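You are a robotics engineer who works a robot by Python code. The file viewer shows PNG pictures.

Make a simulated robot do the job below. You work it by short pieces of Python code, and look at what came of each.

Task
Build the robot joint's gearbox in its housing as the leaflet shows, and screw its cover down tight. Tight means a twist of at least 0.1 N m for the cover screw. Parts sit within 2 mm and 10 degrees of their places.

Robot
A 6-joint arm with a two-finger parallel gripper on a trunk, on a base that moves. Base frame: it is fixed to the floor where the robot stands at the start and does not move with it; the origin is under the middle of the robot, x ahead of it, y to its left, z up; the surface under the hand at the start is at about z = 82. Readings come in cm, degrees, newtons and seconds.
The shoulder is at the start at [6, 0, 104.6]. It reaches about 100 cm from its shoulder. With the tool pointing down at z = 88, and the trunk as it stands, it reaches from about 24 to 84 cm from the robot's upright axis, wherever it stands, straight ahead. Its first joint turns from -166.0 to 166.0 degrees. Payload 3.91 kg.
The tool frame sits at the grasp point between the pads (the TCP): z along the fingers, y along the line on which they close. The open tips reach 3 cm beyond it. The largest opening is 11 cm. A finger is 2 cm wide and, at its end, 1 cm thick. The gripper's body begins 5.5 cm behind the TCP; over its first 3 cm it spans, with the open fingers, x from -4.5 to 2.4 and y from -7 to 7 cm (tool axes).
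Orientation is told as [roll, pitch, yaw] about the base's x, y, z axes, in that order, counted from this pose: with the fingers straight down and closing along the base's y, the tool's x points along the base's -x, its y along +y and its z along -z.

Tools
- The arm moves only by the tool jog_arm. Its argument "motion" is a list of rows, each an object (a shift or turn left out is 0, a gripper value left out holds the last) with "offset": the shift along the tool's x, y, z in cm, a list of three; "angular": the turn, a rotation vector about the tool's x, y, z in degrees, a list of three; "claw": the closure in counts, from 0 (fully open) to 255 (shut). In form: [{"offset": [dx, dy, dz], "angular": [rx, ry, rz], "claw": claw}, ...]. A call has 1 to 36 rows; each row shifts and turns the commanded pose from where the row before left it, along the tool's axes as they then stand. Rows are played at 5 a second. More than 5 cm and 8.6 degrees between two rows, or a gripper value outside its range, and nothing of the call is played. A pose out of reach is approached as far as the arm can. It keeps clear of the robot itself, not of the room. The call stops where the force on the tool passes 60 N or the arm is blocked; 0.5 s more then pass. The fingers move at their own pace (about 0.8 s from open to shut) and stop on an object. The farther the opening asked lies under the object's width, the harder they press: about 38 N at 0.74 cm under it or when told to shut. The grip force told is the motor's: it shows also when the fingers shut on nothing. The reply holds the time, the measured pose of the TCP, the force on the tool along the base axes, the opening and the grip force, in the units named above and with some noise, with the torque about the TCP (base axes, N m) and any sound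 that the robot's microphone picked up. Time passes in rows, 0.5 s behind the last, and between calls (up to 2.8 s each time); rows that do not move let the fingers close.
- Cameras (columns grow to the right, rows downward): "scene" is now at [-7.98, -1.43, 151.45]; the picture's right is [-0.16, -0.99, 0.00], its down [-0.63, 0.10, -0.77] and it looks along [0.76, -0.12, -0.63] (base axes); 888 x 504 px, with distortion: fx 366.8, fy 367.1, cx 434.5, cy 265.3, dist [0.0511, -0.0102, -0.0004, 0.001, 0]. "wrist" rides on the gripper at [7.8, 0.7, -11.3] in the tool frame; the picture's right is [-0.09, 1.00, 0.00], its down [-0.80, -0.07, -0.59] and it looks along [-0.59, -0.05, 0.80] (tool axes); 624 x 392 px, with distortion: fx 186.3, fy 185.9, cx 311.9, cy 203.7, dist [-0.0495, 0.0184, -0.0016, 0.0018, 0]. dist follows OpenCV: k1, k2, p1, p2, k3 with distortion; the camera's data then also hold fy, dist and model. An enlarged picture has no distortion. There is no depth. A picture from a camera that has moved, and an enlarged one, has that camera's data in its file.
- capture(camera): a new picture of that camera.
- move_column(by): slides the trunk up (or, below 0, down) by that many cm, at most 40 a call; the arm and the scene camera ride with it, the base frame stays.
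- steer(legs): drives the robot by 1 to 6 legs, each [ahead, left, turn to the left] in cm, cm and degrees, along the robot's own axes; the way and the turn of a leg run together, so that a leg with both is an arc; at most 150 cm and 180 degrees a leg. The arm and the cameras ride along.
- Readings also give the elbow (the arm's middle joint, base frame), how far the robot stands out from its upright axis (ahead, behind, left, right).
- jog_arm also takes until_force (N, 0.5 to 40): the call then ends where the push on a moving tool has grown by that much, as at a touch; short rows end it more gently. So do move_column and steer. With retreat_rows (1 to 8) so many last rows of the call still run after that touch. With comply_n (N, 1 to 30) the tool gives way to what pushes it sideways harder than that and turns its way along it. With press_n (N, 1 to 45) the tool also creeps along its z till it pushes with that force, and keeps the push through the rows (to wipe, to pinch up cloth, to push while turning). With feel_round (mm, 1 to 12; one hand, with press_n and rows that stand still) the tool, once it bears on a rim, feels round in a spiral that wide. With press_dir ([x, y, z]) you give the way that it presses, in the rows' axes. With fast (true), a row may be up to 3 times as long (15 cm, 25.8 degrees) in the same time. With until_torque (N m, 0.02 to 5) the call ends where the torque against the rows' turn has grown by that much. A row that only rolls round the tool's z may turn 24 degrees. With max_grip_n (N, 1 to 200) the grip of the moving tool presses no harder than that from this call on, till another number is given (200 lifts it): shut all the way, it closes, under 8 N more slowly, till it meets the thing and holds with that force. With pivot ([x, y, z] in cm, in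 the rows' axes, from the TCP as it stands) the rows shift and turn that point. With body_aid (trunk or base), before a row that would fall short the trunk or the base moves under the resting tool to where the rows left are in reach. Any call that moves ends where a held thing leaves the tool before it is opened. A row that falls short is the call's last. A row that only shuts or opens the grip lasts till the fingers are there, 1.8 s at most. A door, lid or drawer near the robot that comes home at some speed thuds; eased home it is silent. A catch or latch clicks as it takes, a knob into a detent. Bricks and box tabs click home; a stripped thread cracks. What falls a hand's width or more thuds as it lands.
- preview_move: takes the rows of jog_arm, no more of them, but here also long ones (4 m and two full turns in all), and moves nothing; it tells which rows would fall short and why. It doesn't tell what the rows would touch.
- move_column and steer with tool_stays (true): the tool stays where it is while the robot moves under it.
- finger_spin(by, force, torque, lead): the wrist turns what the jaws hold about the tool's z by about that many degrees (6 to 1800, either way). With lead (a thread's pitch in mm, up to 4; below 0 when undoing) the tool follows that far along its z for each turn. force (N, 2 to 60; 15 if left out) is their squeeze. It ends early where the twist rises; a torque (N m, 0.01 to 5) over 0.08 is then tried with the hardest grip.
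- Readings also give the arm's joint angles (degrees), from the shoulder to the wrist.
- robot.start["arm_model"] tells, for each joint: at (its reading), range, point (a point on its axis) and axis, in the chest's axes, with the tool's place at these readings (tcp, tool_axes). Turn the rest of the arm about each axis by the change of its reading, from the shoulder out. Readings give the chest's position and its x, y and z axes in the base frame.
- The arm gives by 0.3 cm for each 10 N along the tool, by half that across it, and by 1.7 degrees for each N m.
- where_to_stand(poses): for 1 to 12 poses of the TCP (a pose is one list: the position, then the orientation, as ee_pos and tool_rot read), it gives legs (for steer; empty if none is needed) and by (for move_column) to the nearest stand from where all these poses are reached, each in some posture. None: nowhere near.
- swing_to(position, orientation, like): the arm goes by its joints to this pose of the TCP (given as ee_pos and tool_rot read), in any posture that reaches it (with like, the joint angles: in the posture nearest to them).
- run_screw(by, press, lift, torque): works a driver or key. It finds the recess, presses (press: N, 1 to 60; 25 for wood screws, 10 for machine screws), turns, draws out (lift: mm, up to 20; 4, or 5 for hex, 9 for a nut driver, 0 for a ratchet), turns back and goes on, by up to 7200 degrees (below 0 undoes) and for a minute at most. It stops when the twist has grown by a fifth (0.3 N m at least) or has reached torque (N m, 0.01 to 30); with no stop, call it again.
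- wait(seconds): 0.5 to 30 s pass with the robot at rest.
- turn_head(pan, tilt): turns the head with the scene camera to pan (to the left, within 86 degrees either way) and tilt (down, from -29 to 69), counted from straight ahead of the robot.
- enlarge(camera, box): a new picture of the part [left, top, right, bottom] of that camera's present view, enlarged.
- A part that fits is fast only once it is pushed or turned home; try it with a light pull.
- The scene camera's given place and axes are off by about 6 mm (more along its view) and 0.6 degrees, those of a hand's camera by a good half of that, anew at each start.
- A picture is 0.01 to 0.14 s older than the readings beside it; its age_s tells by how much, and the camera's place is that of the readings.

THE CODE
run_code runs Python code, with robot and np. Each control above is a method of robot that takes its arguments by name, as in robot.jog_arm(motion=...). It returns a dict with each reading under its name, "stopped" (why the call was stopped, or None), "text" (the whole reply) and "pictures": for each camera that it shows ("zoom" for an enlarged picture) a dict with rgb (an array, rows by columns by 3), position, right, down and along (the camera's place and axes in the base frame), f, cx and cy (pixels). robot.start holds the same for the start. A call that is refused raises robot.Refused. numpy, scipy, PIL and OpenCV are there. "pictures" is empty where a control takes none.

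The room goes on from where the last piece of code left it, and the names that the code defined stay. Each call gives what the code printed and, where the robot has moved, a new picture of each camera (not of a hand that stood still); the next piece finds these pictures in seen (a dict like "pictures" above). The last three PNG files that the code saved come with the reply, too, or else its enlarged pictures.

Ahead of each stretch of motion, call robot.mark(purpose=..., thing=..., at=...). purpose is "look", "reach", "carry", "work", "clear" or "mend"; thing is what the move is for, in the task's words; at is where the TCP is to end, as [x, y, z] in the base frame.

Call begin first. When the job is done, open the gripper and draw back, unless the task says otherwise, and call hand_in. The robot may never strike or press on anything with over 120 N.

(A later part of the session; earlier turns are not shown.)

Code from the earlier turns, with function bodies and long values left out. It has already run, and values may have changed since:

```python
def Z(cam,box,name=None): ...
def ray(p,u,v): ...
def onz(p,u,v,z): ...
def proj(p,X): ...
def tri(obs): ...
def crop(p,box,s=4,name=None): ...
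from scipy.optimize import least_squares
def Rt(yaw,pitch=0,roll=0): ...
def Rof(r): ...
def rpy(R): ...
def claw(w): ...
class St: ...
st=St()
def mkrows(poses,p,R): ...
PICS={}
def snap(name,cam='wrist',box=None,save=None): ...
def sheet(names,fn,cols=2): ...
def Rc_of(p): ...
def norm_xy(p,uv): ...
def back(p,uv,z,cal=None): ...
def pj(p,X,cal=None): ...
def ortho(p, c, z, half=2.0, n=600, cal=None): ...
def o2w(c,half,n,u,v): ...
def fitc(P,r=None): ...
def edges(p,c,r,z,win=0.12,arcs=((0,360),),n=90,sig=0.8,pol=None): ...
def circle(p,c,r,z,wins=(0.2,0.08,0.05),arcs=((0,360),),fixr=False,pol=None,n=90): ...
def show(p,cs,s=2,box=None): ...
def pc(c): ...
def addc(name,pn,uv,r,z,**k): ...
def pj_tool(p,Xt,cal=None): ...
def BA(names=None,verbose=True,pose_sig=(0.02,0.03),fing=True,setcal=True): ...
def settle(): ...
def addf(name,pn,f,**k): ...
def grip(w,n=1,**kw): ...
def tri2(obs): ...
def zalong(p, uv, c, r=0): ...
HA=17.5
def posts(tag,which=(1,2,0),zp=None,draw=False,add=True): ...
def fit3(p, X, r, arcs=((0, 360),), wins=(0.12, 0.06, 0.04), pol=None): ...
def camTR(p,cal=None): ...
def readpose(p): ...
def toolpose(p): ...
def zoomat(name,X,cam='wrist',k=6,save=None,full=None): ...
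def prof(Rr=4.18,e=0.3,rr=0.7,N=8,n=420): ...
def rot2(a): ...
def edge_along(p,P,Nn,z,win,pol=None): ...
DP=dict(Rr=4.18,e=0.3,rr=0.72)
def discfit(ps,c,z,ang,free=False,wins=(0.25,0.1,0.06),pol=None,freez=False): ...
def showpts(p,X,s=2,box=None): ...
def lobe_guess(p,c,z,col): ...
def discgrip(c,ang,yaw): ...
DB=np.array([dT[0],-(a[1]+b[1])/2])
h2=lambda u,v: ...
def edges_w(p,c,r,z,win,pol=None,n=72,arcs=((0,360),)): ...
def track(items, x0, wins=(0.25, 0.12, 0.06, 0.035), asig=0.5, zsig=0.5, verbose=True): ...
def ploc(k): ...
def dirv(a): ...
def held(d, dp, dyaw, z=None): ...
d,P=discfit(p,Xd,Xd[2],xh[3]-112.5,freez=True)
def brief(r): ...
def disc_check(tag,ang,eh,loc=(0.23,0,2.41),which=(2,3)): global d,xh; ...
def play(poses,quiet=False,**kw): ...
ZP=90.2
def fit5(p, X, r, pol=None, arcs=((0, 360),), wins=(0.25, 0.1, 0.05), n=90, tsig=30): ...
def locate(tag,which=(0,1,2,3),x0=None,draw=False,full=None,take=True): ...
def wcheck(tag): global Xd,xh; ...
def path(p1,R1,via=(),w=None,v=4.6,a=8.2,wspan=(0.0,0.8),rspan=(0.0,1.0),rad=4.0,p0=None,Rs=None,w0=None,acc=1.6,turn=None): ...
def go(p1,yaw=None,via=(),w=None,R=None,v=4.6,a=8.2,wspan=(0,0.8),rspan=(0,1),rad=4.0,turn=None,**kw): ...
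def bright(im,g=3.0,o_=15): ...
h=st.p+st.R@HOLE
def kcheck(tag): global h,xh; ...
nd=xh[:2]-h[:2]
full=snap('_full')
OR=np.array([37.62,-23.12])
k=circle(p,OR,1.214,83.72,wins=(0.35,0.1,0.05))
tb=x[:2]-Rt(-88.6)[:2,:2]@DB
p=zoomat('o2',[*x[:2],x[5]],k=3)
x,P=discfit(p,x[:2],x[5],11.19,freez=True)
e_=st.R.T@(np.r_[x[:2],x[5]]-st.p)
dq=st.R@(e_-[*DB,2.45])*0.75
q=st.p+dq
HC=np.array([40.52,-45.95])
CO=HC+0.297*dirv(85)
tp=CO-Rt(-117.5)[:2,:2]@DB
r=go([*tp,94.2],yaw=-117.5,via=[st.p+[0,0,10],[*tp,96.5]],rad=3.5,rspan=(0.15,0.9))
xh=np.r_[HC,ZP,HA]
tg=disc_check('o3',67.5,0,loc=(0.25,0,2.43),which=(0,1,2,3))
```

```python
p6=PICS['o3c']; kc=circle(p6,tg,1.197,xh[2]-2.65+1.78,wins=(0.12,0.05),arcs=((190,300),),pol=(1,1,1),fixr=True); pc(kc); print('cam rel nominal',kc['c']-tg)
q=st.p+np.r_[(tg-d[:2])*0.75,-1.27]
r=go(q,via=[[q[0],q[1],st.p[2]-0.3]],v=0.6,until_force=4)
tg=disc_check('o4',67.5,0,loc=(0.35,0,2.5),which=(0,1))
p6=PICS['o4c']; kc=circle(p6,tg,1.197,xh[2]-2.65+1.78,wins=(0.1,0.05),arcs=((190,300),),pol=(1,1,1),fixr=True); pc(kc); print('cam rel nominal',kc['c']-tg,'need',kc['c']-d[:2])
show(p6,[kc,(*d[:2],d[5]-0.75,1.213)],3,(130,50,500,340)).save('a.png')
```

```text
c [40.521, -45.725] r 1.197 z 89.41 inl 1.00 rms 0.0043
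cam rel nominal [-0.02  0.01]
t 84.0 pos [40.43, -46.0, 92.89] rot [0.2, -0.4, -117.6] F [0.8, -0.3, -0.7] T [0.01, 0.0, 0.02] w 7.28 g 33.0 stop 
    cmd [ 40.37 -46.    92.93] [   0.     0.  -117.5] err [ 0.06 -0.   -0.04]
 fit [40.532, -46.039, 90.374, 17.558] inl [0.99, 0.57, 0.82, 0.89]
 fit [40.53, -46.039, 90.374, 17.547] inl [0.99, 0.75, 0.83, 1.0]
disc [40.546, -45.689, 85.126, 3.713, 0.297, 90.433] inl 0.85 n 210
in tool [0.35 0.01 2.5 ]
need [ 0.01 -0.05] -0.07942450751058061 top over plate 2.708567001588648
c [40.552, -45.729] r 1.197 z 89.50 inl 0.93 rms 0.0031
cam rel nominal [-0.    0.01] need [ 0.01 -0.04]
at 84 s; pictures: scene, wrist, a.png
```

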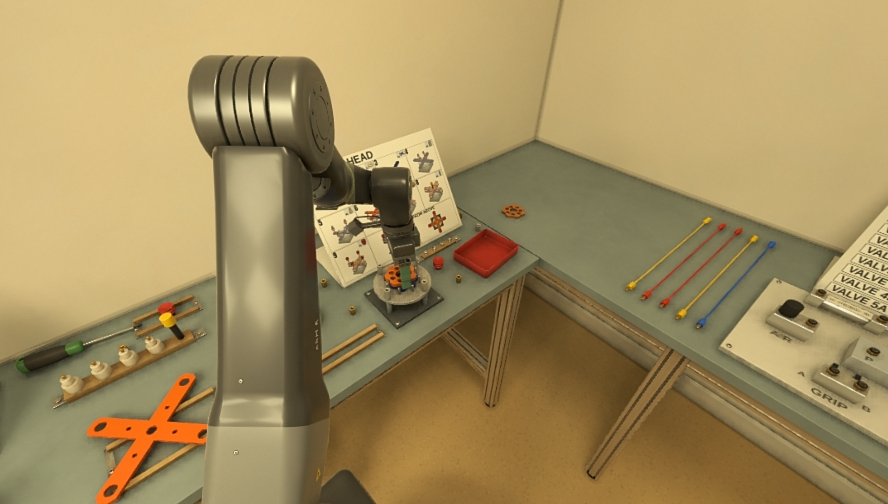

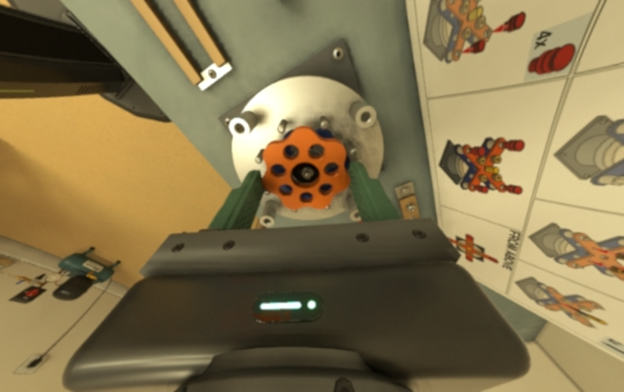

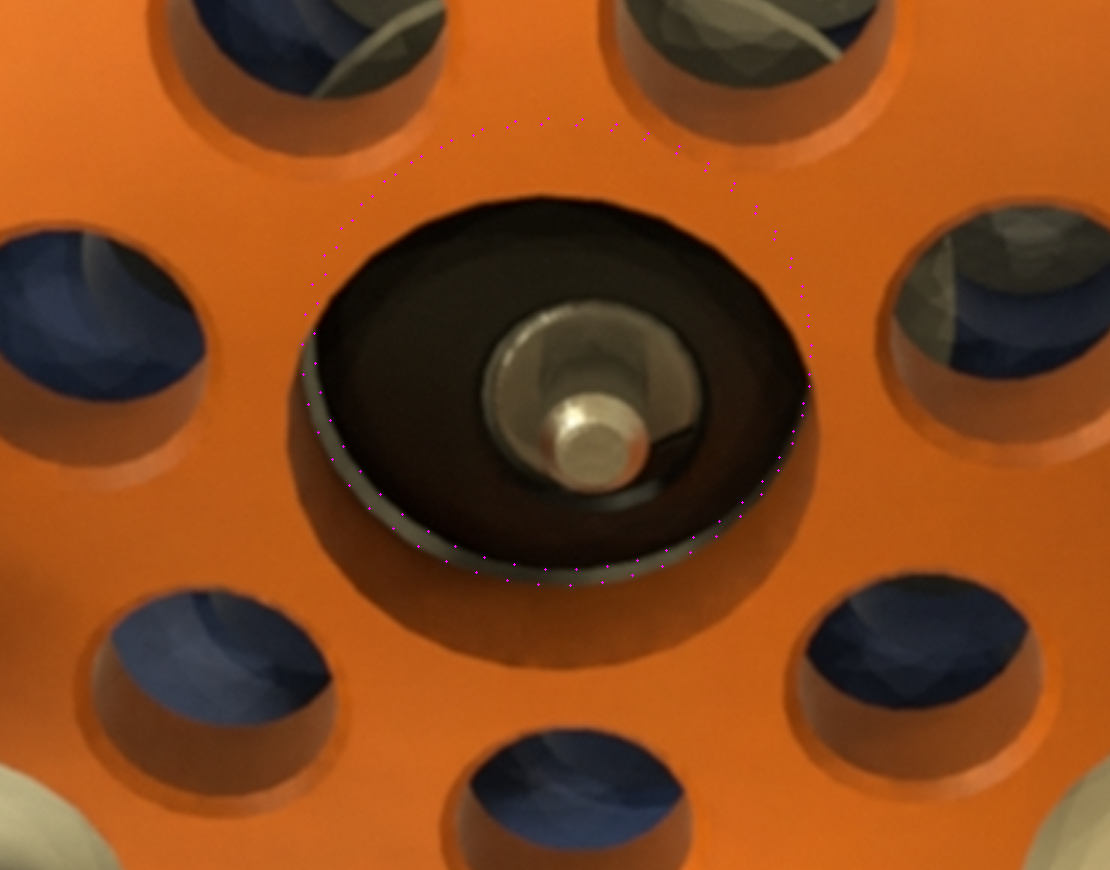

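```python
q=st.p+[0.02,-0.035,-0.03]
r=play([(q,st.R.copy(),None)]+path(q+[0,0,-1.1],st.R,p0=q,v=0.2),until_force=5)
tg=disc_check('o5',67.5,0,loc=(0.35,0,2.5),which=(0,1))
```

```text
t 85.6 pos [40.39, -45.88, 92.02] rot [0.2, -0.4, -117.6] F [0.8, 0.8, 3.1] T [0.05, 0.05, -0.01] w 7.28 g 33.0 stop 
    cmd [ 40.39 -46.03  91.8 ] [   0.     0.  -117.5] err [-0.    0.15  0.22]
 fit [40.578, -46.061, 90.164, 17.572] inl [0.97, 0.5, 0.88, 0.89]
 fit [40.577, -46.062, 90.163, 17.567] inl [0.99, 0.74, 0.94, 1.0]
disc [40.572, -45.723, 85.083, 3.319, 0.297, 89.319] inl 0.90 n 210
in tool [0.36 0.01 2.48]
need [ 0.03 -0.04] -0.016142027245336976 top over plate 1.8055201581133957
at 86 s; pictures: scene, wrist, a.png
```

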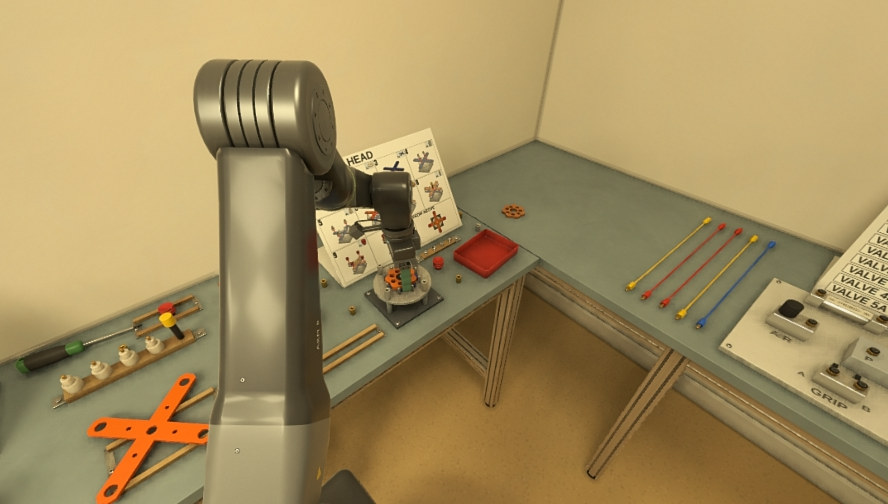

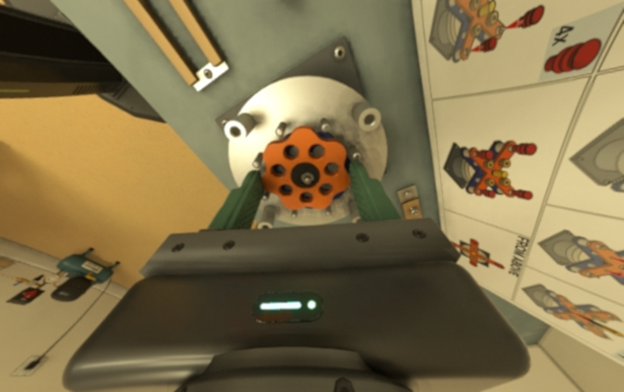

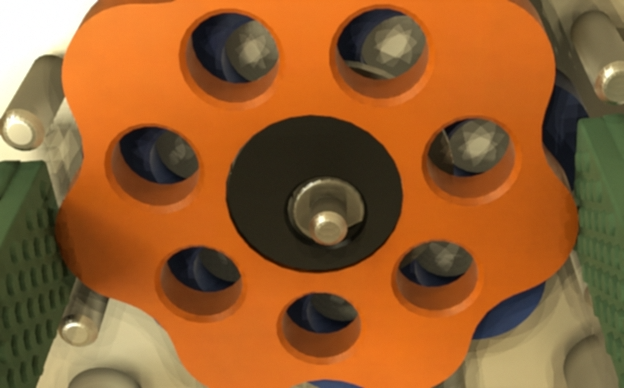

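```python
q=st.p+[0.025,-0.035,0.12]
robot.mark(purpose='clear',thing='orange disc',at=[40.4,-46.05,95])
r=play([(q,st.R.copy(),None),(q,st.R.copy(),8.0),(q,st.R.copy(),8.0)])
tg=disc_check('o6',67.5,0,loc=(0.35,0,2.5),which=(0,1))
full=snap('_full'); ims=[]
def pinloc(j,R_=4.18): return R_*dirv(-112.5+45*j)
for j in (2,3,4,5,7,0):
    X=np.r_[xh[:2]+rot2(xh[3])@pinloc(j),xh[2]-0.85]; p=zoomat('o6_pin%d'%j,X,full=full); u,v=pj(p,X)[0]
    ims.append(show(p,[(*X,0.17),(*X[:2],xh[2]-2.65,0.25)],4,(int(u)-55,int(v)-75,int(u)+55,int(v)+35)))
sheet(ims,'a.png',3)
```

```text
t 86.7 pos [40.4, -45.91, 92.03] rot [0.1, -0.4, -117.6] F [-0.5, 0.0, 0.0] T [0.01, 0.01, -0.01] w 8.01 g 0.0 stop 
    mean force: [0.3, -0.04, 0.34]
    cmd [ 40.42 -46.07  91.92] [   0.     0.  -117.5] err [-0.02  0.16  0.11]
 fit [40.596, -46.074, 90.273, 17.559] inl [0.97, 0.51, 0.92, 0.86]
 fit [40.595, -46.074, 90.272, 17.54] inl [1.0, 0.76, 0.92, 1.0]
disc [40.603, -45.75, 85.174, -134.446, 0.297, 89.45] inl 0.91 n 210
in tool [0.37 0.01 2.47]
need [ 0.02 -0.03] -0.13389785309857416 top over plate 1.8276942399114091
at 87 s; pictures: scene, wrist, a.png
```

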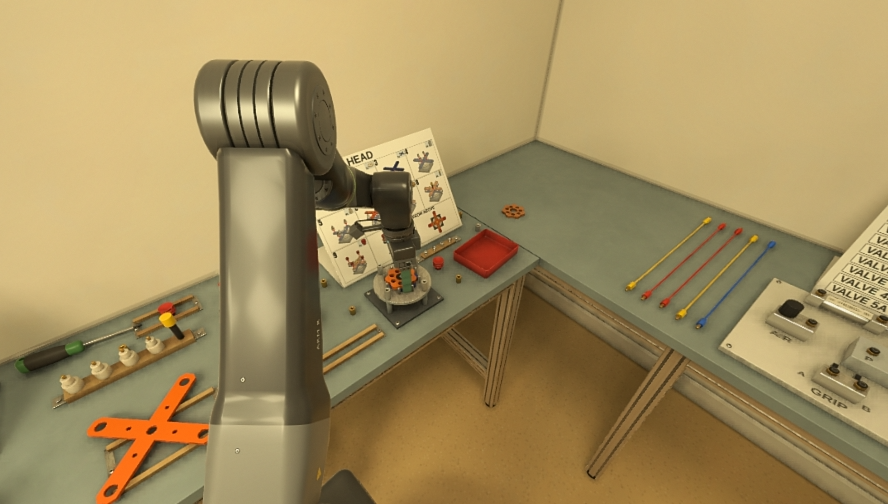

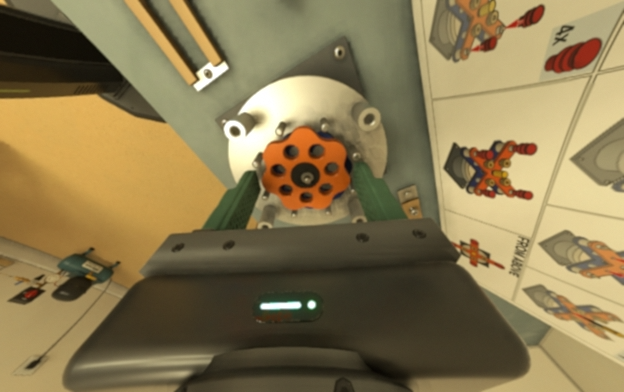

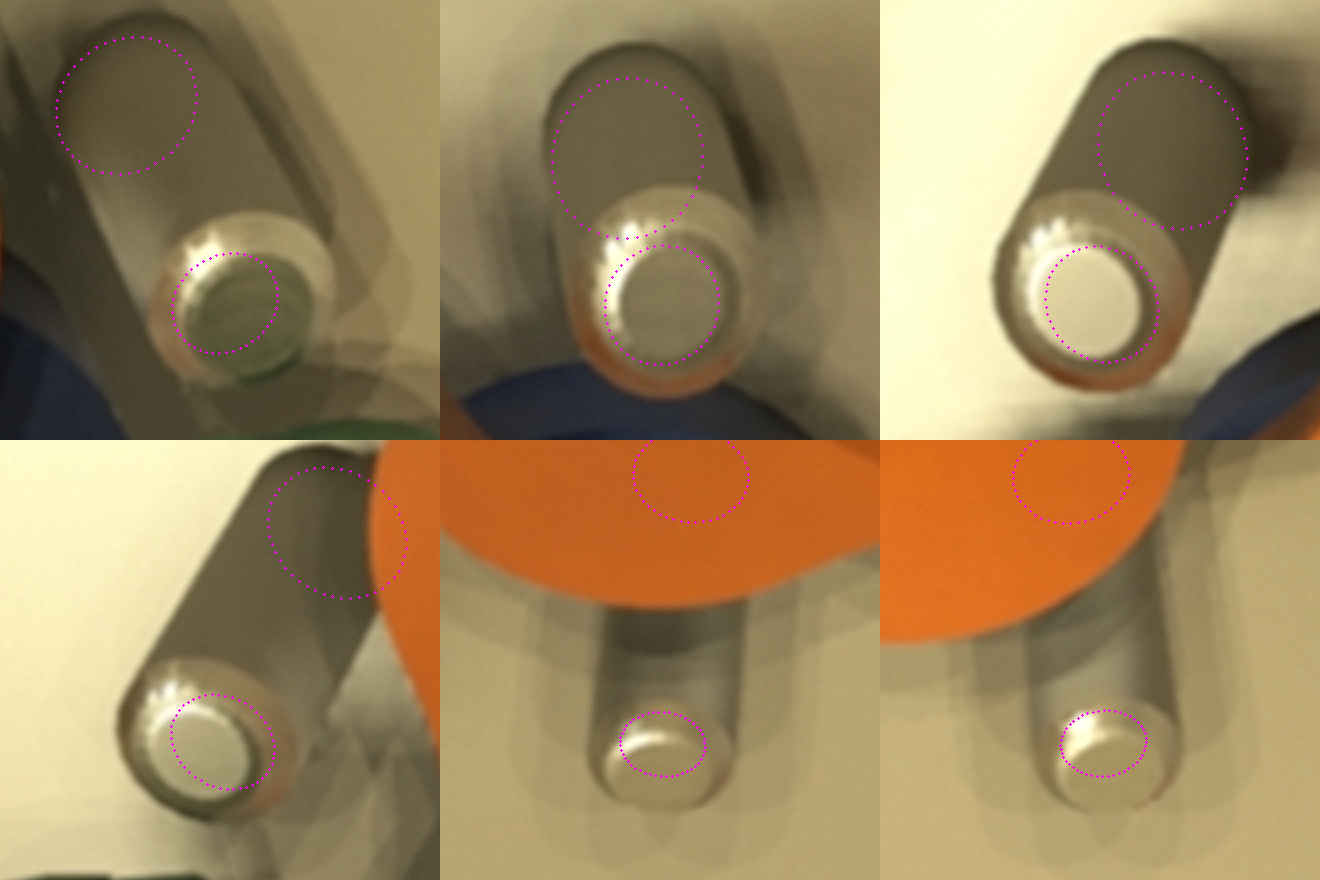

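```python
obs={2:(249,317),3:(230,305),4:(210,307),5:(199,313),7:(220,332),0:(228,330)}; OB=[]
for j,(a,b) in obs.items():
    X=np.r_[xh[:2]+rot2(xh[3])@pinloc(j),xh[2]-0.85]; p=PICS['o6_pin%d'%j]; u,v=pj(p,X)[0]
    OB.append((j,p,(int(u)-55+(a+.5)/4-.5,int(v)-75+(b+.5)/4-.5)))
def f(y): return np.concatenate([back(p,uv,xh[2]+y[1])[0,:2]-xh[:2]-rot2(xh[3]+y[2])@pinloc(j,y[0]) for j,p,uv in OB])
s=least_squares(f,[4.2,-0.8,0]); print(s.x,np.round(s.fun,3))
PINR,PINZ=s.x[0],s.x[1]
# roller height, from its silhouette
for nm,zt in (('h1_r4',83.7),('h1_r6',83.7),('k6_r4',83.7)):
    p=PICS[nm]; c0_=[45.5,-33.9] if 'r4' in nm else [34.7,-59.85]
    k=fit3(p,[*c0_,zt],0.7,wins=(0.3,0.1,0.05),pol=(-1,0,0.3)); pc(k)
p=PICS['h1_r6']; k=fit3(p,[34.7,-59.85,83.7],0.7,wins=(0.3,0.1,0.05),pol=(-1,0,0.3))
sheet([show(p,[k,(*k['c'],k['z']-1.8,0.7),(*k['c'],k['z'],0.39),(*k['c'],k['z'],0.32)],5,(255,95,385,205))],'a.png',1)
# blue disc pose from the picture after the washer
p=PICS['k6']; xk=locate('k6',which=(0,1,3),x0=np.r_[40.48,-46.01,90.25,17.45],take=False)
p=PICS['w8']; xw=np.r_[40.748,-45.879,90.26,17.328]
b,P=discfit(p,xw[:2]+0.297*dirv(xw[3]-112.5),xw[2]-1.85,xw[3]-112.5,wins=(0.12,0.06)); print('blue rel',b[:2]-xw[:2]-0.297*dirv(xw[3]-112.5),b[2]-xw[3]+112.5)
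def clearance(c,ang):
    P,_=prof(DP['Rr'],DP['e'],DP['rr'],n=1400); P=P@rot2(ang).T+c; out=[]
    for j in range(8):
        X=rot2(17.5)@pinloc(j,PINR); D=X-P; i=np.argmin(np.linalg.norm(D,axis=1)); out.append((np.linalg.norm(D[i])-0.7,np.degrees(np.arctan2(D[i,1],D[i,0]))))
    return np.array(out)
CO_=clearance(0.297*dirv(85)+[-0.02,0.03],85.13); CB_=clearance(0.297*dirv(-95)+b[:2]-xw[:2]-0.297*dirv(xw[3]-112.5),-95+b[2]-xw[3]+112.5)
print(np.c_[CO_,CB_])
```

```text
[ 4.22 -0.72 -0.05] [ 0.01 -0.01 -0.   -0.   -0.   -0.01 -0.    0.01  0.01 -0.01  0.    0.01]
c [45.405, -33.872] r 0.700 z 83.73 inl 1.00 rms 0.0028
c [34.729, -59.893] r 0.700 z 83.75 inl 1.00 rms 0.0049
c [45.416, -34.035] r 0.700 z 83.66 inl 1.00 rms 0.0022
 fit [40.481, -46.009, 90.252, 17.462] inl [1.0, 0.21, 1.0, 0.9, 1.0, 0.5]
 fit [40.48, -46.011, 90.25, 17.455] inl [1.0, 0.79, 1.0, 1.0, 1.0, 1.0]
disc [40.732, -46.254, -95.053, 3.445, 0.297, 88.41] inl 0.67 n 203
blue rel [ 0.01 -0.08] 0.1188013984617271
[[   0.1   -94.     -0.01  -88.39]
 [   0.11  -65.38    0.03  -15.88]
 [   0.11  -34.7     0.09   26.52]
 [   0.09    5.91    0.13   57.34]
 [   0.04   93.38    0.15   85.69]
 [   0.03  163.57    0.15  113.82]
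 [   0.06 -154.66    0.13  143.92]
 [   0.08 -122.93    0.07 -173.1 ]]
at 87 s; pictures: a.png
```

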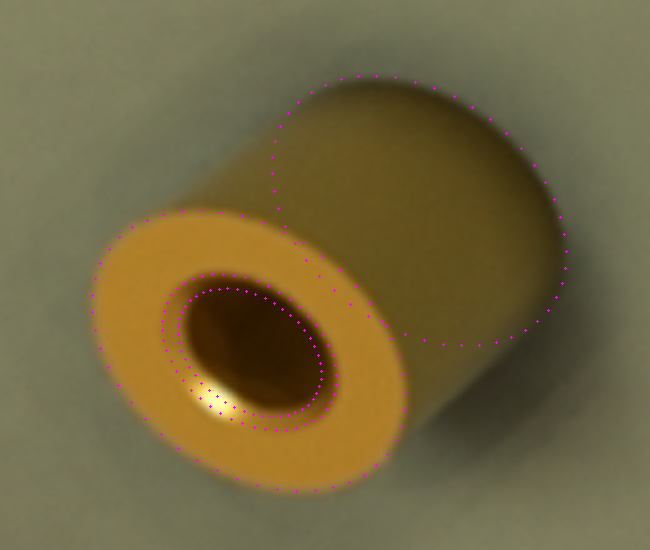

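```python
HC=np.array([40.56,-45.97]); ZP=90.25
def visible_posts(full,x0):
    out=[]
    for k in range(4):
        u,v=pj(full,np.r_[x0[:2]+rot2(x0[3])@ploc(k),x0[2]])[0]
        if v<8 or u<10 or u>614: continue
        if v>226-(u-160)*0.063-4 and 135<u<465: continue
        if v>250: continue
        hw=16+st.r['width']*6.2+0.25*max(0,v-165)
        if v>163 and abs(u-304)<hw+2: continue
        out.append(k)
    return tuple(out)
def house(tag,x0=None,draw=False,full=None,quiet=True):
    full=full or snap('_full'); x0=np.r_[HC,ZP,HA] if x0 is None else x0
    wh=visible_posts(full,x0); assert len(wh)>=2,wh
    items=[]
    for k in wh:
        p=zoomat(tag+'_P%d'%k,np.r_[x0[:2]+rot2(x0[3])@ploc(k),x0[2]],full=full)
        items+=[(p,ploc(k),0,0.702,(-1,-1,-1)),(p,ploc(k),0,0.389,(1,1,1))]
    x=track(items,x0,(0.45,0.3,0.15),verbose=False); print(wh,end=''); x=track(items,x,(0.15,0.06,0.035))
    if draw: sheet([show(it[0],[(*(x[:2]+rot2(x[3])@it[1]),x[2],rr_) for rr_ in (0.702,0.389)],2,(190,70,410,290)) for it in items[::2]],draw,4)
    return x
BRASS=(-1,0,0.3)
def see_roller(tag,X,wins=(0.45,0.2,0.08,0.04),save=None):
    p=zoomat(tag,X)
    k=circle(p,X[:2],0.7,X[2],wins=wins,pol=BRASS,fixr=True); k=fit3(p,[*k['c'],X[2]],0.7,wins=(0.08,0.05,0.035),pol=BRASS); pc(k)
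    if save: show(p,[k],2,(160,60,460,330)).save(save)
    return np.r_[k['c'],k['z']],k
GH=2.48
def take_roller(tag,X):
    Xr,k=see_roller(tag,np.array(X,float),save='b.png'); assert k['inl']>0.8
    q=Xr+[0,0,GH]
    r=play(path(q,st.R,via=[[q[0],q[1],q[2]+1.0]],v=1.3,w=2.3,rad=1.0),until_force=5,quiet=True); assert not r['stopped'],r['stopped']
    Xr,k=see_roller(tag+'b',Xr,wins=(0.3,0.1,0.05)); e_=st.R.T@(Xr-st.p); print('in tool',e_)
    q=st.p+st.R@((e_-[0,0,GH])*0.75)
    r=play([(q,st.R.copy(),1.9),(q,st.R.copy(),0.5)]); assert 1.15<r['width']<1.45
def pinxy(xh,j): return xh[:2]+rot2(xh[3])@pinloc(j,PINR)
def held_roller(tag,full,guess):
    X=st.p+st.R@guess; p=zoomat(tag,X,full=full)
    yaw=rpy(st.R)[2]; arcs=((yaw-62,yaw+62),(yaw+118,yaw+242))
    k=fit3(p,X,0.7,wins=(0.2,0.08,0.04,0.03),arcs=arcs,pol=BRASS); RT=st.R.T@(np.r_[k['c'],k['z']]-st.p); print('held',np.round(RT,3),'inl %.2f'%k['inl'])
    return RT,p,k
robot.mark(purpose='reach',thing='brass roller',at=[45.42,-33.95,86.2])
r=go([45.42,-33.95,88.4],via=[st.p+[0,0,3.6],[45.42,-33.95,95.5]],w=2.7,wspan=(0.25,0.75),rad=2.5,v=3.5)
take_roller('ra',[45.42,-33.95,83.7])
```

```text
t 89.0 pos [45.43, -33.67, 88.41] rot [0.1, -0.3, -117.6] F [-0.5, -0.4, 0.3] T [-0.01, 0.0, 0.0] w 2.69 g 0.0 stop 
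    cmd [ 45.42 -33.95  88.4 ] [   0.     0.  -117.5] err [0.01 0.28 0.01]
c [45.374, -34.224] r 0.700 z 83.60 inl 0.99 rms 0.0038
c [45.435, -34.071] r 0.700 z 83.68 inl 0.96 rms 0.0040
in tool [ 0.16 -0.02  2.4 ]
t 91.4 pos [45.37, -34.09, 86.16] rot [0.1, -0.3, -117.5] F [0.6, -0.4, 0.0] T [0.0, -0.04, 0.0] w 1.33 g 28.1 stop 
    cmd [ 45.42 -34.11  86.14] [   0.     0.  -117.5] err [-0.05  0.02  0.02]
at 91 s; pictures: scene, wrist, b.png
```

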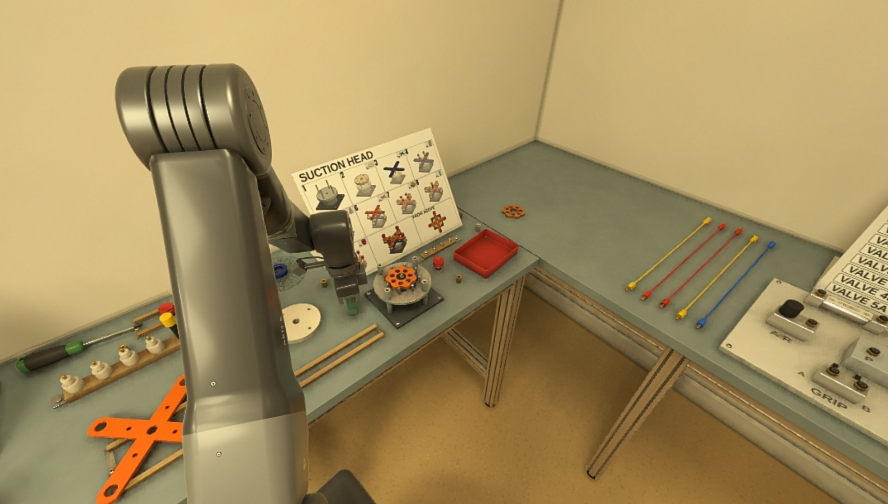

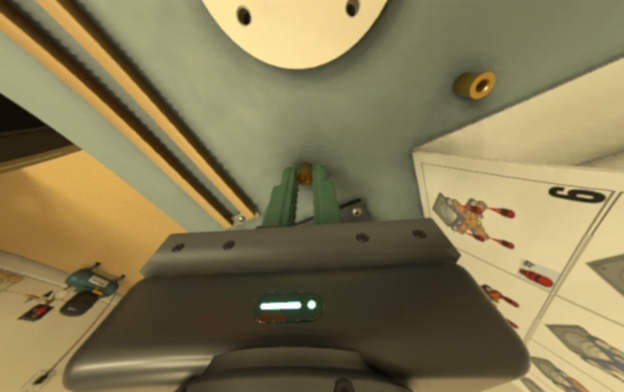

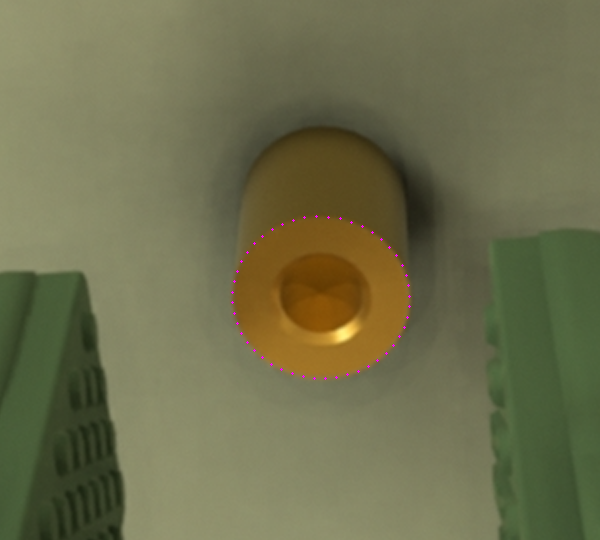

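```python
def above_pin(j,yaw,via=None,turn=None,rspan=(0.1,0.9),lift=96.6,v=4.6):
    tp=pinxy(np.r_[HC,ZP,HA],j); z=ZP+PINZ+0.55+1.8+GH
    robot.mark(purpose='carry',thing='brass roller',at=[*tp,ZP-0.85+3.1])
    via=[np.r_[st.p[:2],lift]]+(via or [])+[np.r_[tp,lift]]
    return go([*tp,z],yaw=yaw,via=via,rad=2.2 if len(via)<3 else 3.0,turn=turn,rspan=rspan,v=v)
def rcheck(tag,j,first=False):
    global xh,RT
    full=snap('_full'); xh=house(tag,x0=None if first else xh,full=full)
    RT,p,k=held_roller(tag,full,np.array([0,0,GH]) if first else RT); X=st.p+st.R@RT; P=pinxy(xh,j)
    print('need',np.round(P-X[:2],3),'bottom over plate %.2f over pin %.2f tips over disc %.2f'%(X[2]-1.8-(xh[2]-2.65),X[2]-1.8-(xh[2]+PINZ),st.p[2]-3-(xh[2]-0.85)))
    im=show(p,[k,(*X[:2],X[2]-1.8,0.7),(*P,xh[2]+PINZ,0.17),(*P,xh[2]-2.65,0.3)],3,(180,20,450,300))
    return P-X[:2],X[2]-1.8-(xh[2]+PINZ),im
r=above_pin(7,-117.5,v=3.5)
nd,gap,im=rcheck('ra2',7,True); im.save('a.png')
```

```text
t 93.8 pos [37.07, -48.58, 94.33] rot [0.0, -0.1, -117.5] F [0.0, -0.6, 0.7] T [-0.01, -0.01, 0.04] w 1.33 g 28.2 stop 
    cmd [ 37.33 -48.68  94.36] [   0.     0.  -117.5] err [-0.26  0.1  -0.03]
(0, 1, 3) fit [40.673, -46.253, 90.31, 17.498] inl [1.0, 0.82, 0.96, 1.0, 1.0, 0.69]
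held [0.45 0.02 1.93] inl 0.60
need [-0.12 -0.67] bottom over plate 2.98 over pin 1.05 tips over disc 1.90
at 94 s; pictures: scene, wrist, a.png
```

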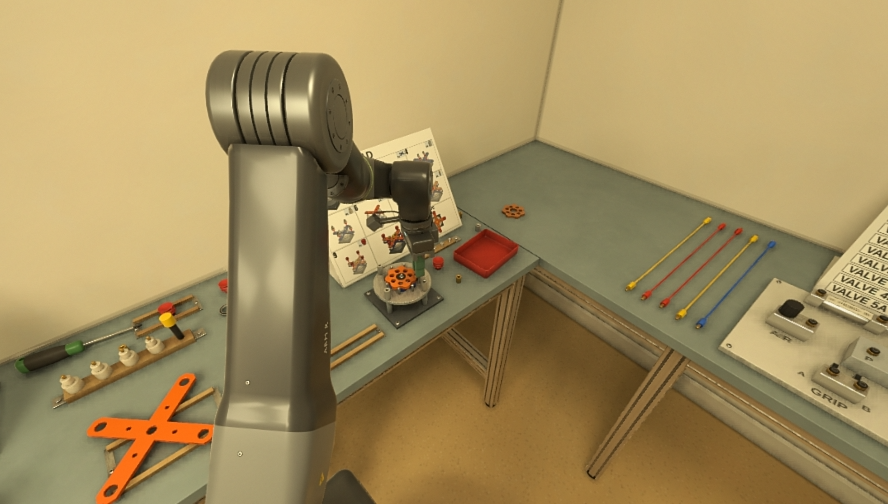

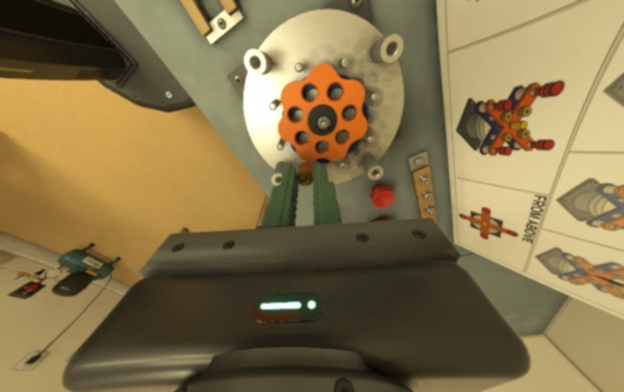

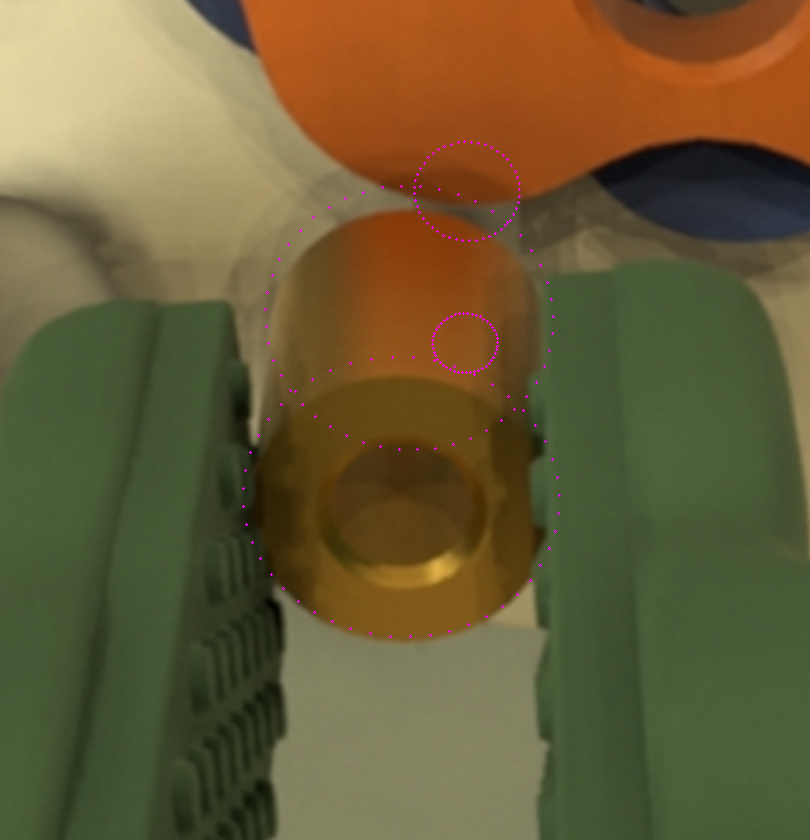

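```python
def held_roller(tag,full,guess,take=True):
    X=st.p+st.R@guess; p=zoomat(tag,X,full=full) if take else PICS[tag]
    yaw=rpy(st.R)[2]; far=(yaw-58,yaw+58); near=(yaw+122,yaw+238)
    k=circle(p,X[:2],0.7,X[2],wins=(0.22,0.08),arcs=(far,),fixr=True,pol=BRASS)
    items=[(p,(0,0),0,0.7,None,(far,near))]
    x=track(items,np.r_[k['c'],X[2],0],(0.05,0.03),zsig=0.02,verbose=False)
    kb=circle(p,x[:2],0.7,x[2]-1.8,wins=(0.1,0.05),arcs=((yaw+135,yaw+225),),fixr=True)
    RT=st.R.T@(x[:3]-st.p); RB=st.R.T@(np.r_[kb['c'],x[2]-1.8]-st.p)
    print('held',np.round(RT,3),'bottom-top',np.round((RB-RT)[:2],3),'inl %.2f'%kb['inl'])
    if kb['inl']>0.8 and abs(RB[0]-RT[0])>0.04: RT[0]=RB[0]; print('  tilted: using bottom')
    return RT,p,dict(c=x[:2],z=x[2],r=0.7)
RT,p,k=held_roller('ra2',None,np.array([0,0,2.46]),take=False)
X=st.p+st.R@RT; P=pinxy(xh,7); print('need',P-X[:2])
show(p,[k,(*X[:2],X[2]-1.8,0.7),(*k['c'],k['z'],0.39)],3,(180,20,450,300)).save('a.png')
```

```text
held [ 0.05 -0.03  2.56] bottom-top [0.01 0.  ] inl 1.00
need [ 0.12 -0.34]
at 94 s; pictures: a.png
```

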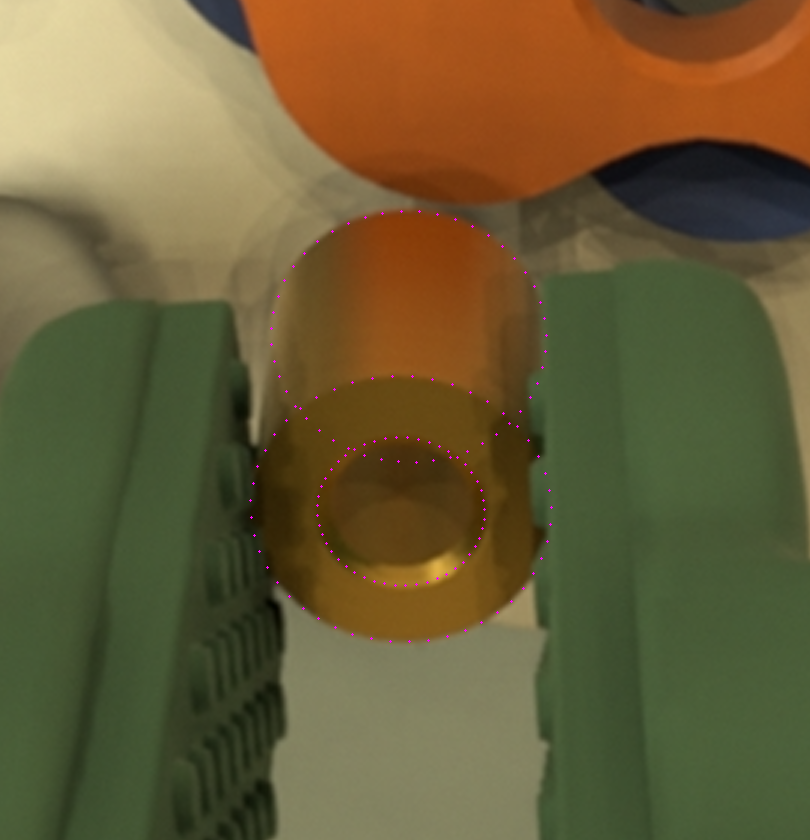

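```python
NORM=clearance(0.297*dirv(85),85)[:,1]
def align(tag,j,nd,gap,bias=0.035,tol=0.085):
    b=bias*dirv(NORM[j]); im=None
    for it in range(3):
        e=nd+b
        if gap<0.3 and np.linalg.norm(e)<tol: break
        L=np.linalg.norm(e); g=e*max(0.6,(L-0.06)/L)
        q=st.p+np.r_[g,-max(gap-0.15,0.02)]
        r=play(path(q,st.R,via=[[q[0],q[1],st.p[2]-0.3*max(gap-0.15,0.02)]] if gap>0.6 else (),v=0.5),until_force=4,quiet=True)
        nd,gap,im=rcheck(tag+'_%d'%it,j)
    return nd+b,gap,im
def insert(tag,j,e,gap):
    depth=st.p[2]-3-(xh[2]-0.85)-0.12
    q=st.p+np.r_[e*0.6,-0.08]; q2=np.r_[q[:2],st.p[2]-depth]
    r=play([(q,st.R.copy(),None)]+path(q2,st.R,p0=q,v=0.25),until_force=5)
    return rcheck(tag,j)
nd=P-X[:2]; gap=X[2]-1.8-(xh[2]+PINZ)
e,gap,im=align('ra3',7,nd,gap); print(e,gap)
assert np.linalg.norm(e)<0.1
nd,gap,im2=insert('ra4',7,e,gap); sheet([im,im2],'a.png')
```

```text
(0, 1, 3) fit [40.73, -46.142, 90.307, 17.478] inl [1.0, 0.82, 0.96, 1.0, 1.0, 0.69]
held [ 0.05 -0.03  2.55] bottom-top [0.01 0.  ] inl 1.00
need [0.09 0.08] bottom over plate 2.08 over pin 0.15 tips over disc 1.64
(0, 1, 3) fit [40.71, -46.168, 90.255, 17.503] inl [1.0, 0.83, 0.99, 1.0, 1.0, 0.69]
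held [ 0.05 -0.03  2.55] bottom-top [0.01 0.  ] inl 1.00
need [0.03 0.02] bottom over plate 2.12 over pin 0.19 tips over disc 1.67
[ 0.01 -0.01] 0.18550772674838356
t 96.3 pos [37.29, -48.77, 93.75] rot [-0.1, 0.0, -117.4] F [-0.1, -0.1, -1.6] T [0.01, 0.03, 0.02] w 1.33 g 28.2 stop stopped in row 5: the force on the tool changed by as much as was asked; the commanded pose now lies on the row's line, as far along as the tool got
    cmd [ 37.46 -48.96  93.75] [   0.     0.  -117.5] err [-0.17  0.19  0.  ]
(0, 1, 3) fit [40.695, -46.139, 90.296, 17.496] inl [1.0, 0.82, 0.99, 1.0, 1.0, 0.67]
held [ 0.05 -0.03  2.56] bottom-top [0.01 0.  ] inl 1.00
need [0.01 0.06] bottom over plate 1.75 over pin -0.18 tips over disc 1.30
at 96 s; pictures: scene, wrist, a.png
```

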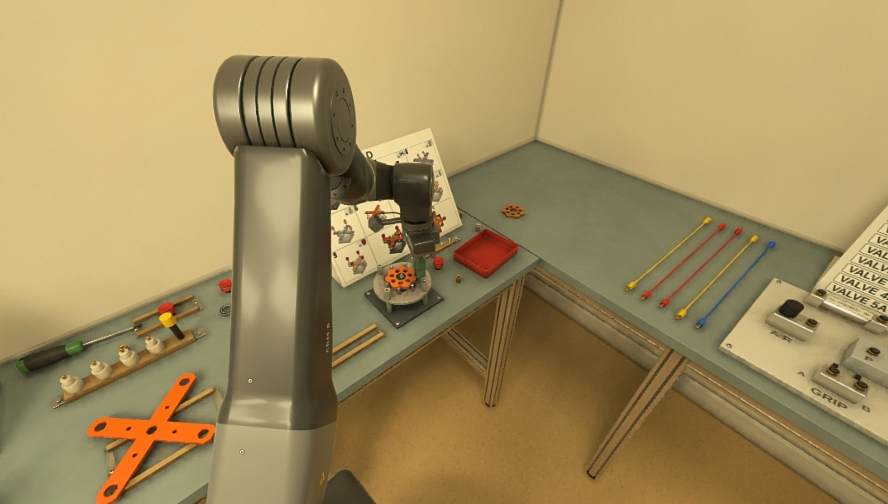

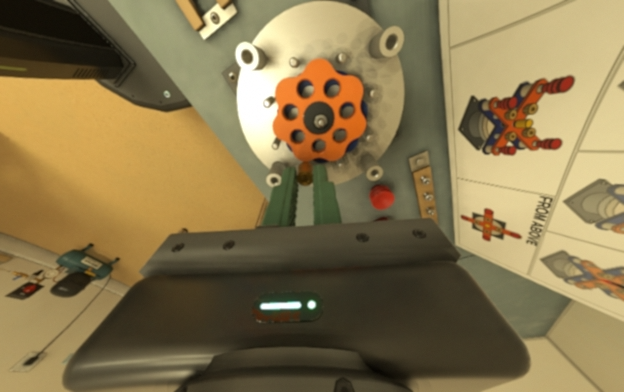

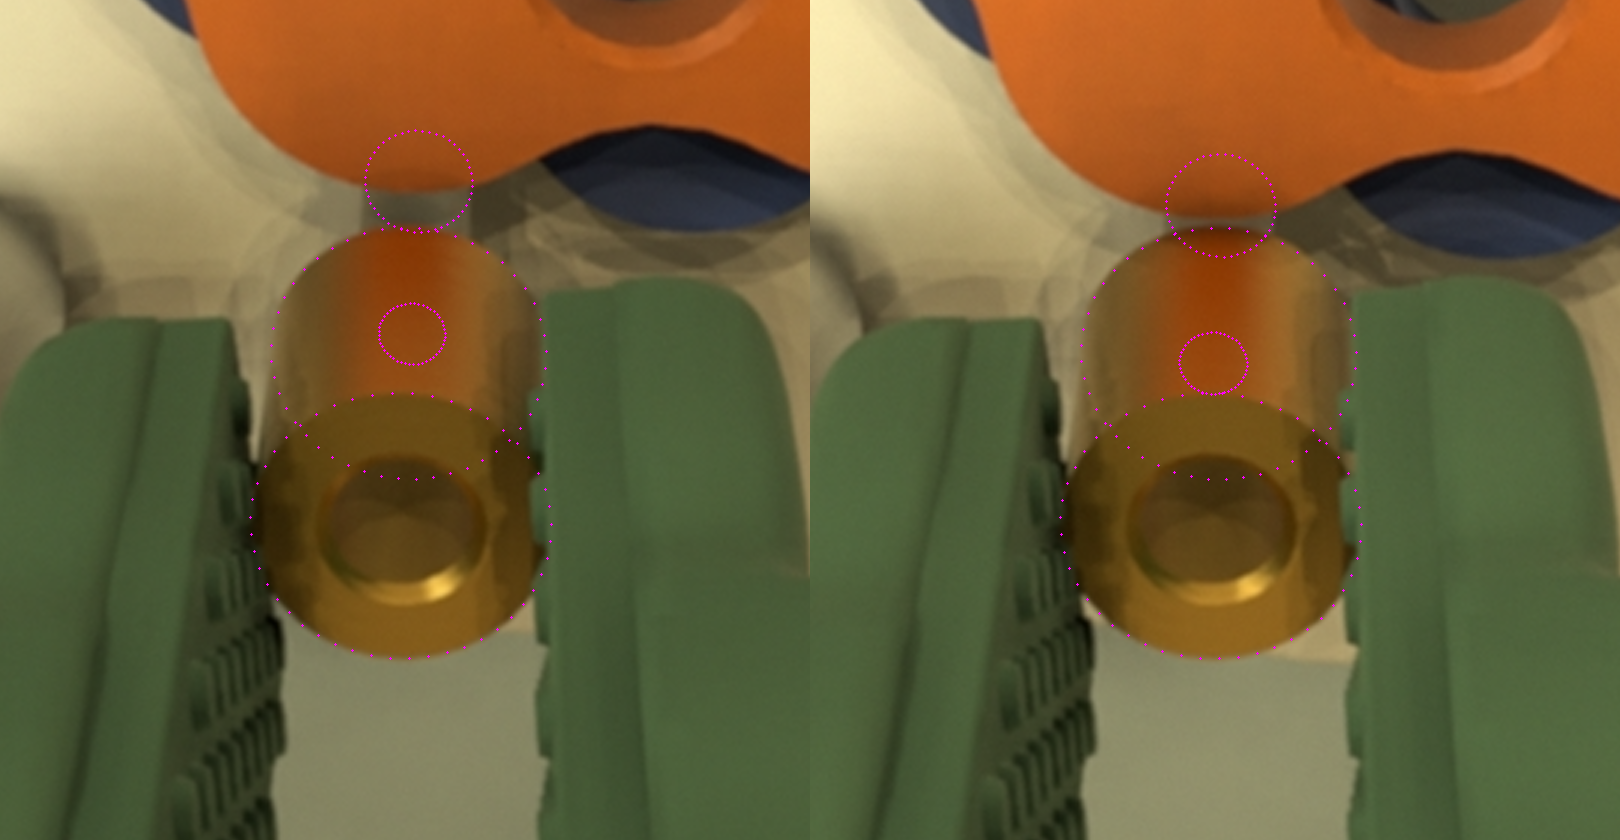

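```python
def insert(tag,j,e,gap,F=12):
    depth=st.p[2]-3-(xh[2]-0.85)-0.12
    q=st.p+np.r_[e*0.6,-0.05]; q2=np.r_[q[:2],st.p[2]-depth]
    r=play([(q,st.R.copy(),None)]+path(q2,st.R,p0=q,v=0.25),until_force=F)
    return rcheck(tag,j)
nd,gap,im2=insert('ra5',7,nd,gap); im2.save('a.png')
```

```text
t 97.9 pos [37.29, -48.71, 92.51] rot [-0.1, 0.0, -117.4] F [-2.1, 3.0, 2.1] T [0.14, 0.04, 0.0] w 1.33 g 28.4 stop 
    cmd [ 37.47 -48.93  92.57] [   0.     0.  -117.5] err [-0.18  0.22 -0.06]
(0, 1, 3) fit [40.699, -46.103, 90.305, 17.493] inl [1.0, 0.82, 1.0, 1.0, 0.96, 0.65]
held [ 0.04 -0.03  2.56] bottom-top [ 0.07 -0.07] inl 0.59
need [0.01 0.07] bottom over plate 0.55 over pin -1.38 tips over disc 0.11
at 98 s; pictures: scene, wrist, a.png
```

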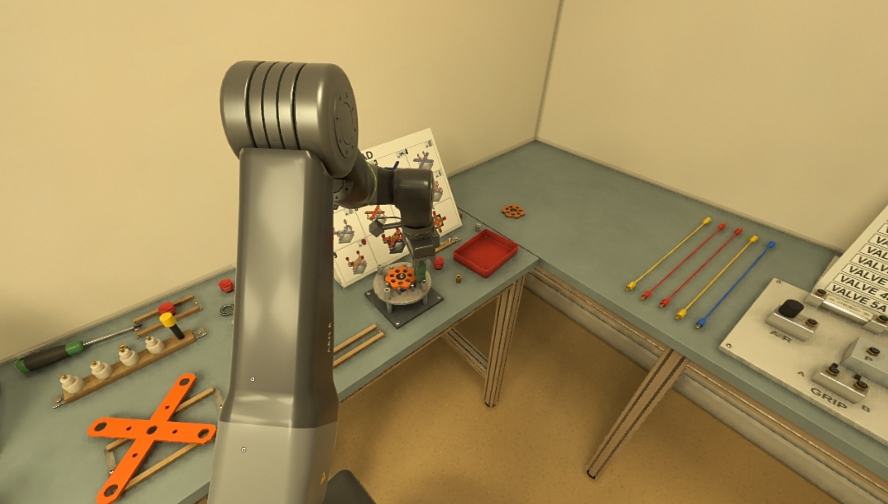

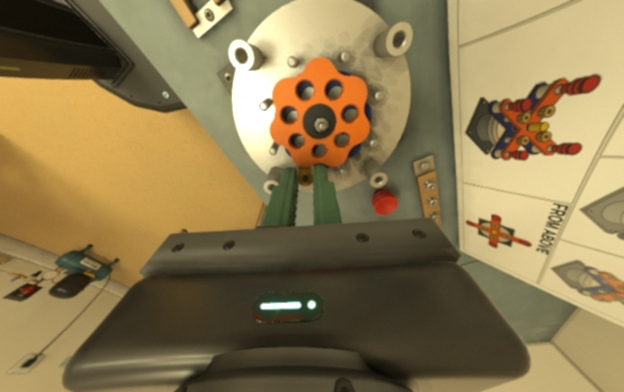

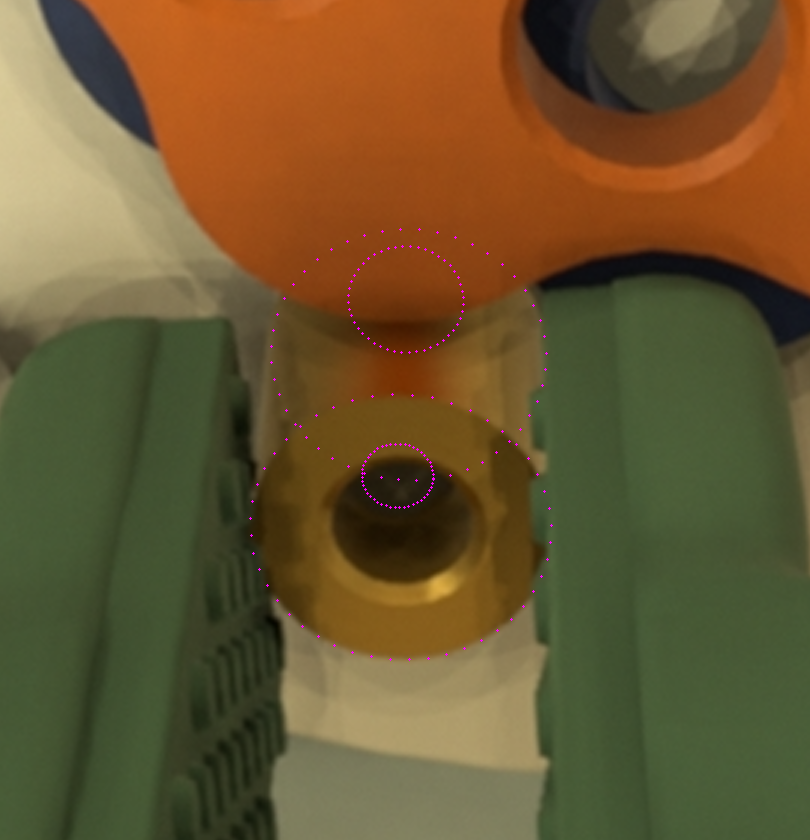

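```python
def release(tag,j,w=1.75):
    robot.mark(purpose='clear',thing='brass roller',at=[*st.p[:2],st.p[2]+3])
    r=play([(st.p.copy(),st.R.copy(),w)]*2,quiet=True); print('F',r['ft_force'],'w',r['width'])
    full=snap('_full'); x=house(tag,x0=xh,full=full); P=pinxy(x,j); p=zoomat(tag,[*P,x[2]-0.85],full=full)
    return show(p,[(*P,x[2]-0.85,0.7),(*P,x[2]+PINZ,0.17)],3,(180,60,450,320))
im=release('ra6',7); im.save('a.png'); zoomat('ra6s',[*HC,89],cam='scene',save='b.png')
```

```text
F [0.6, 0.6, 0.1] w 1.78
(0, 1, 3) fit [40.74, -46.071, 90.244, 17.531] inl [1.0, 0.82, 1.0, 1.0, 0.47, 0.38]
at 99 s; pictures: scene, wrist, a.png, b.png
```

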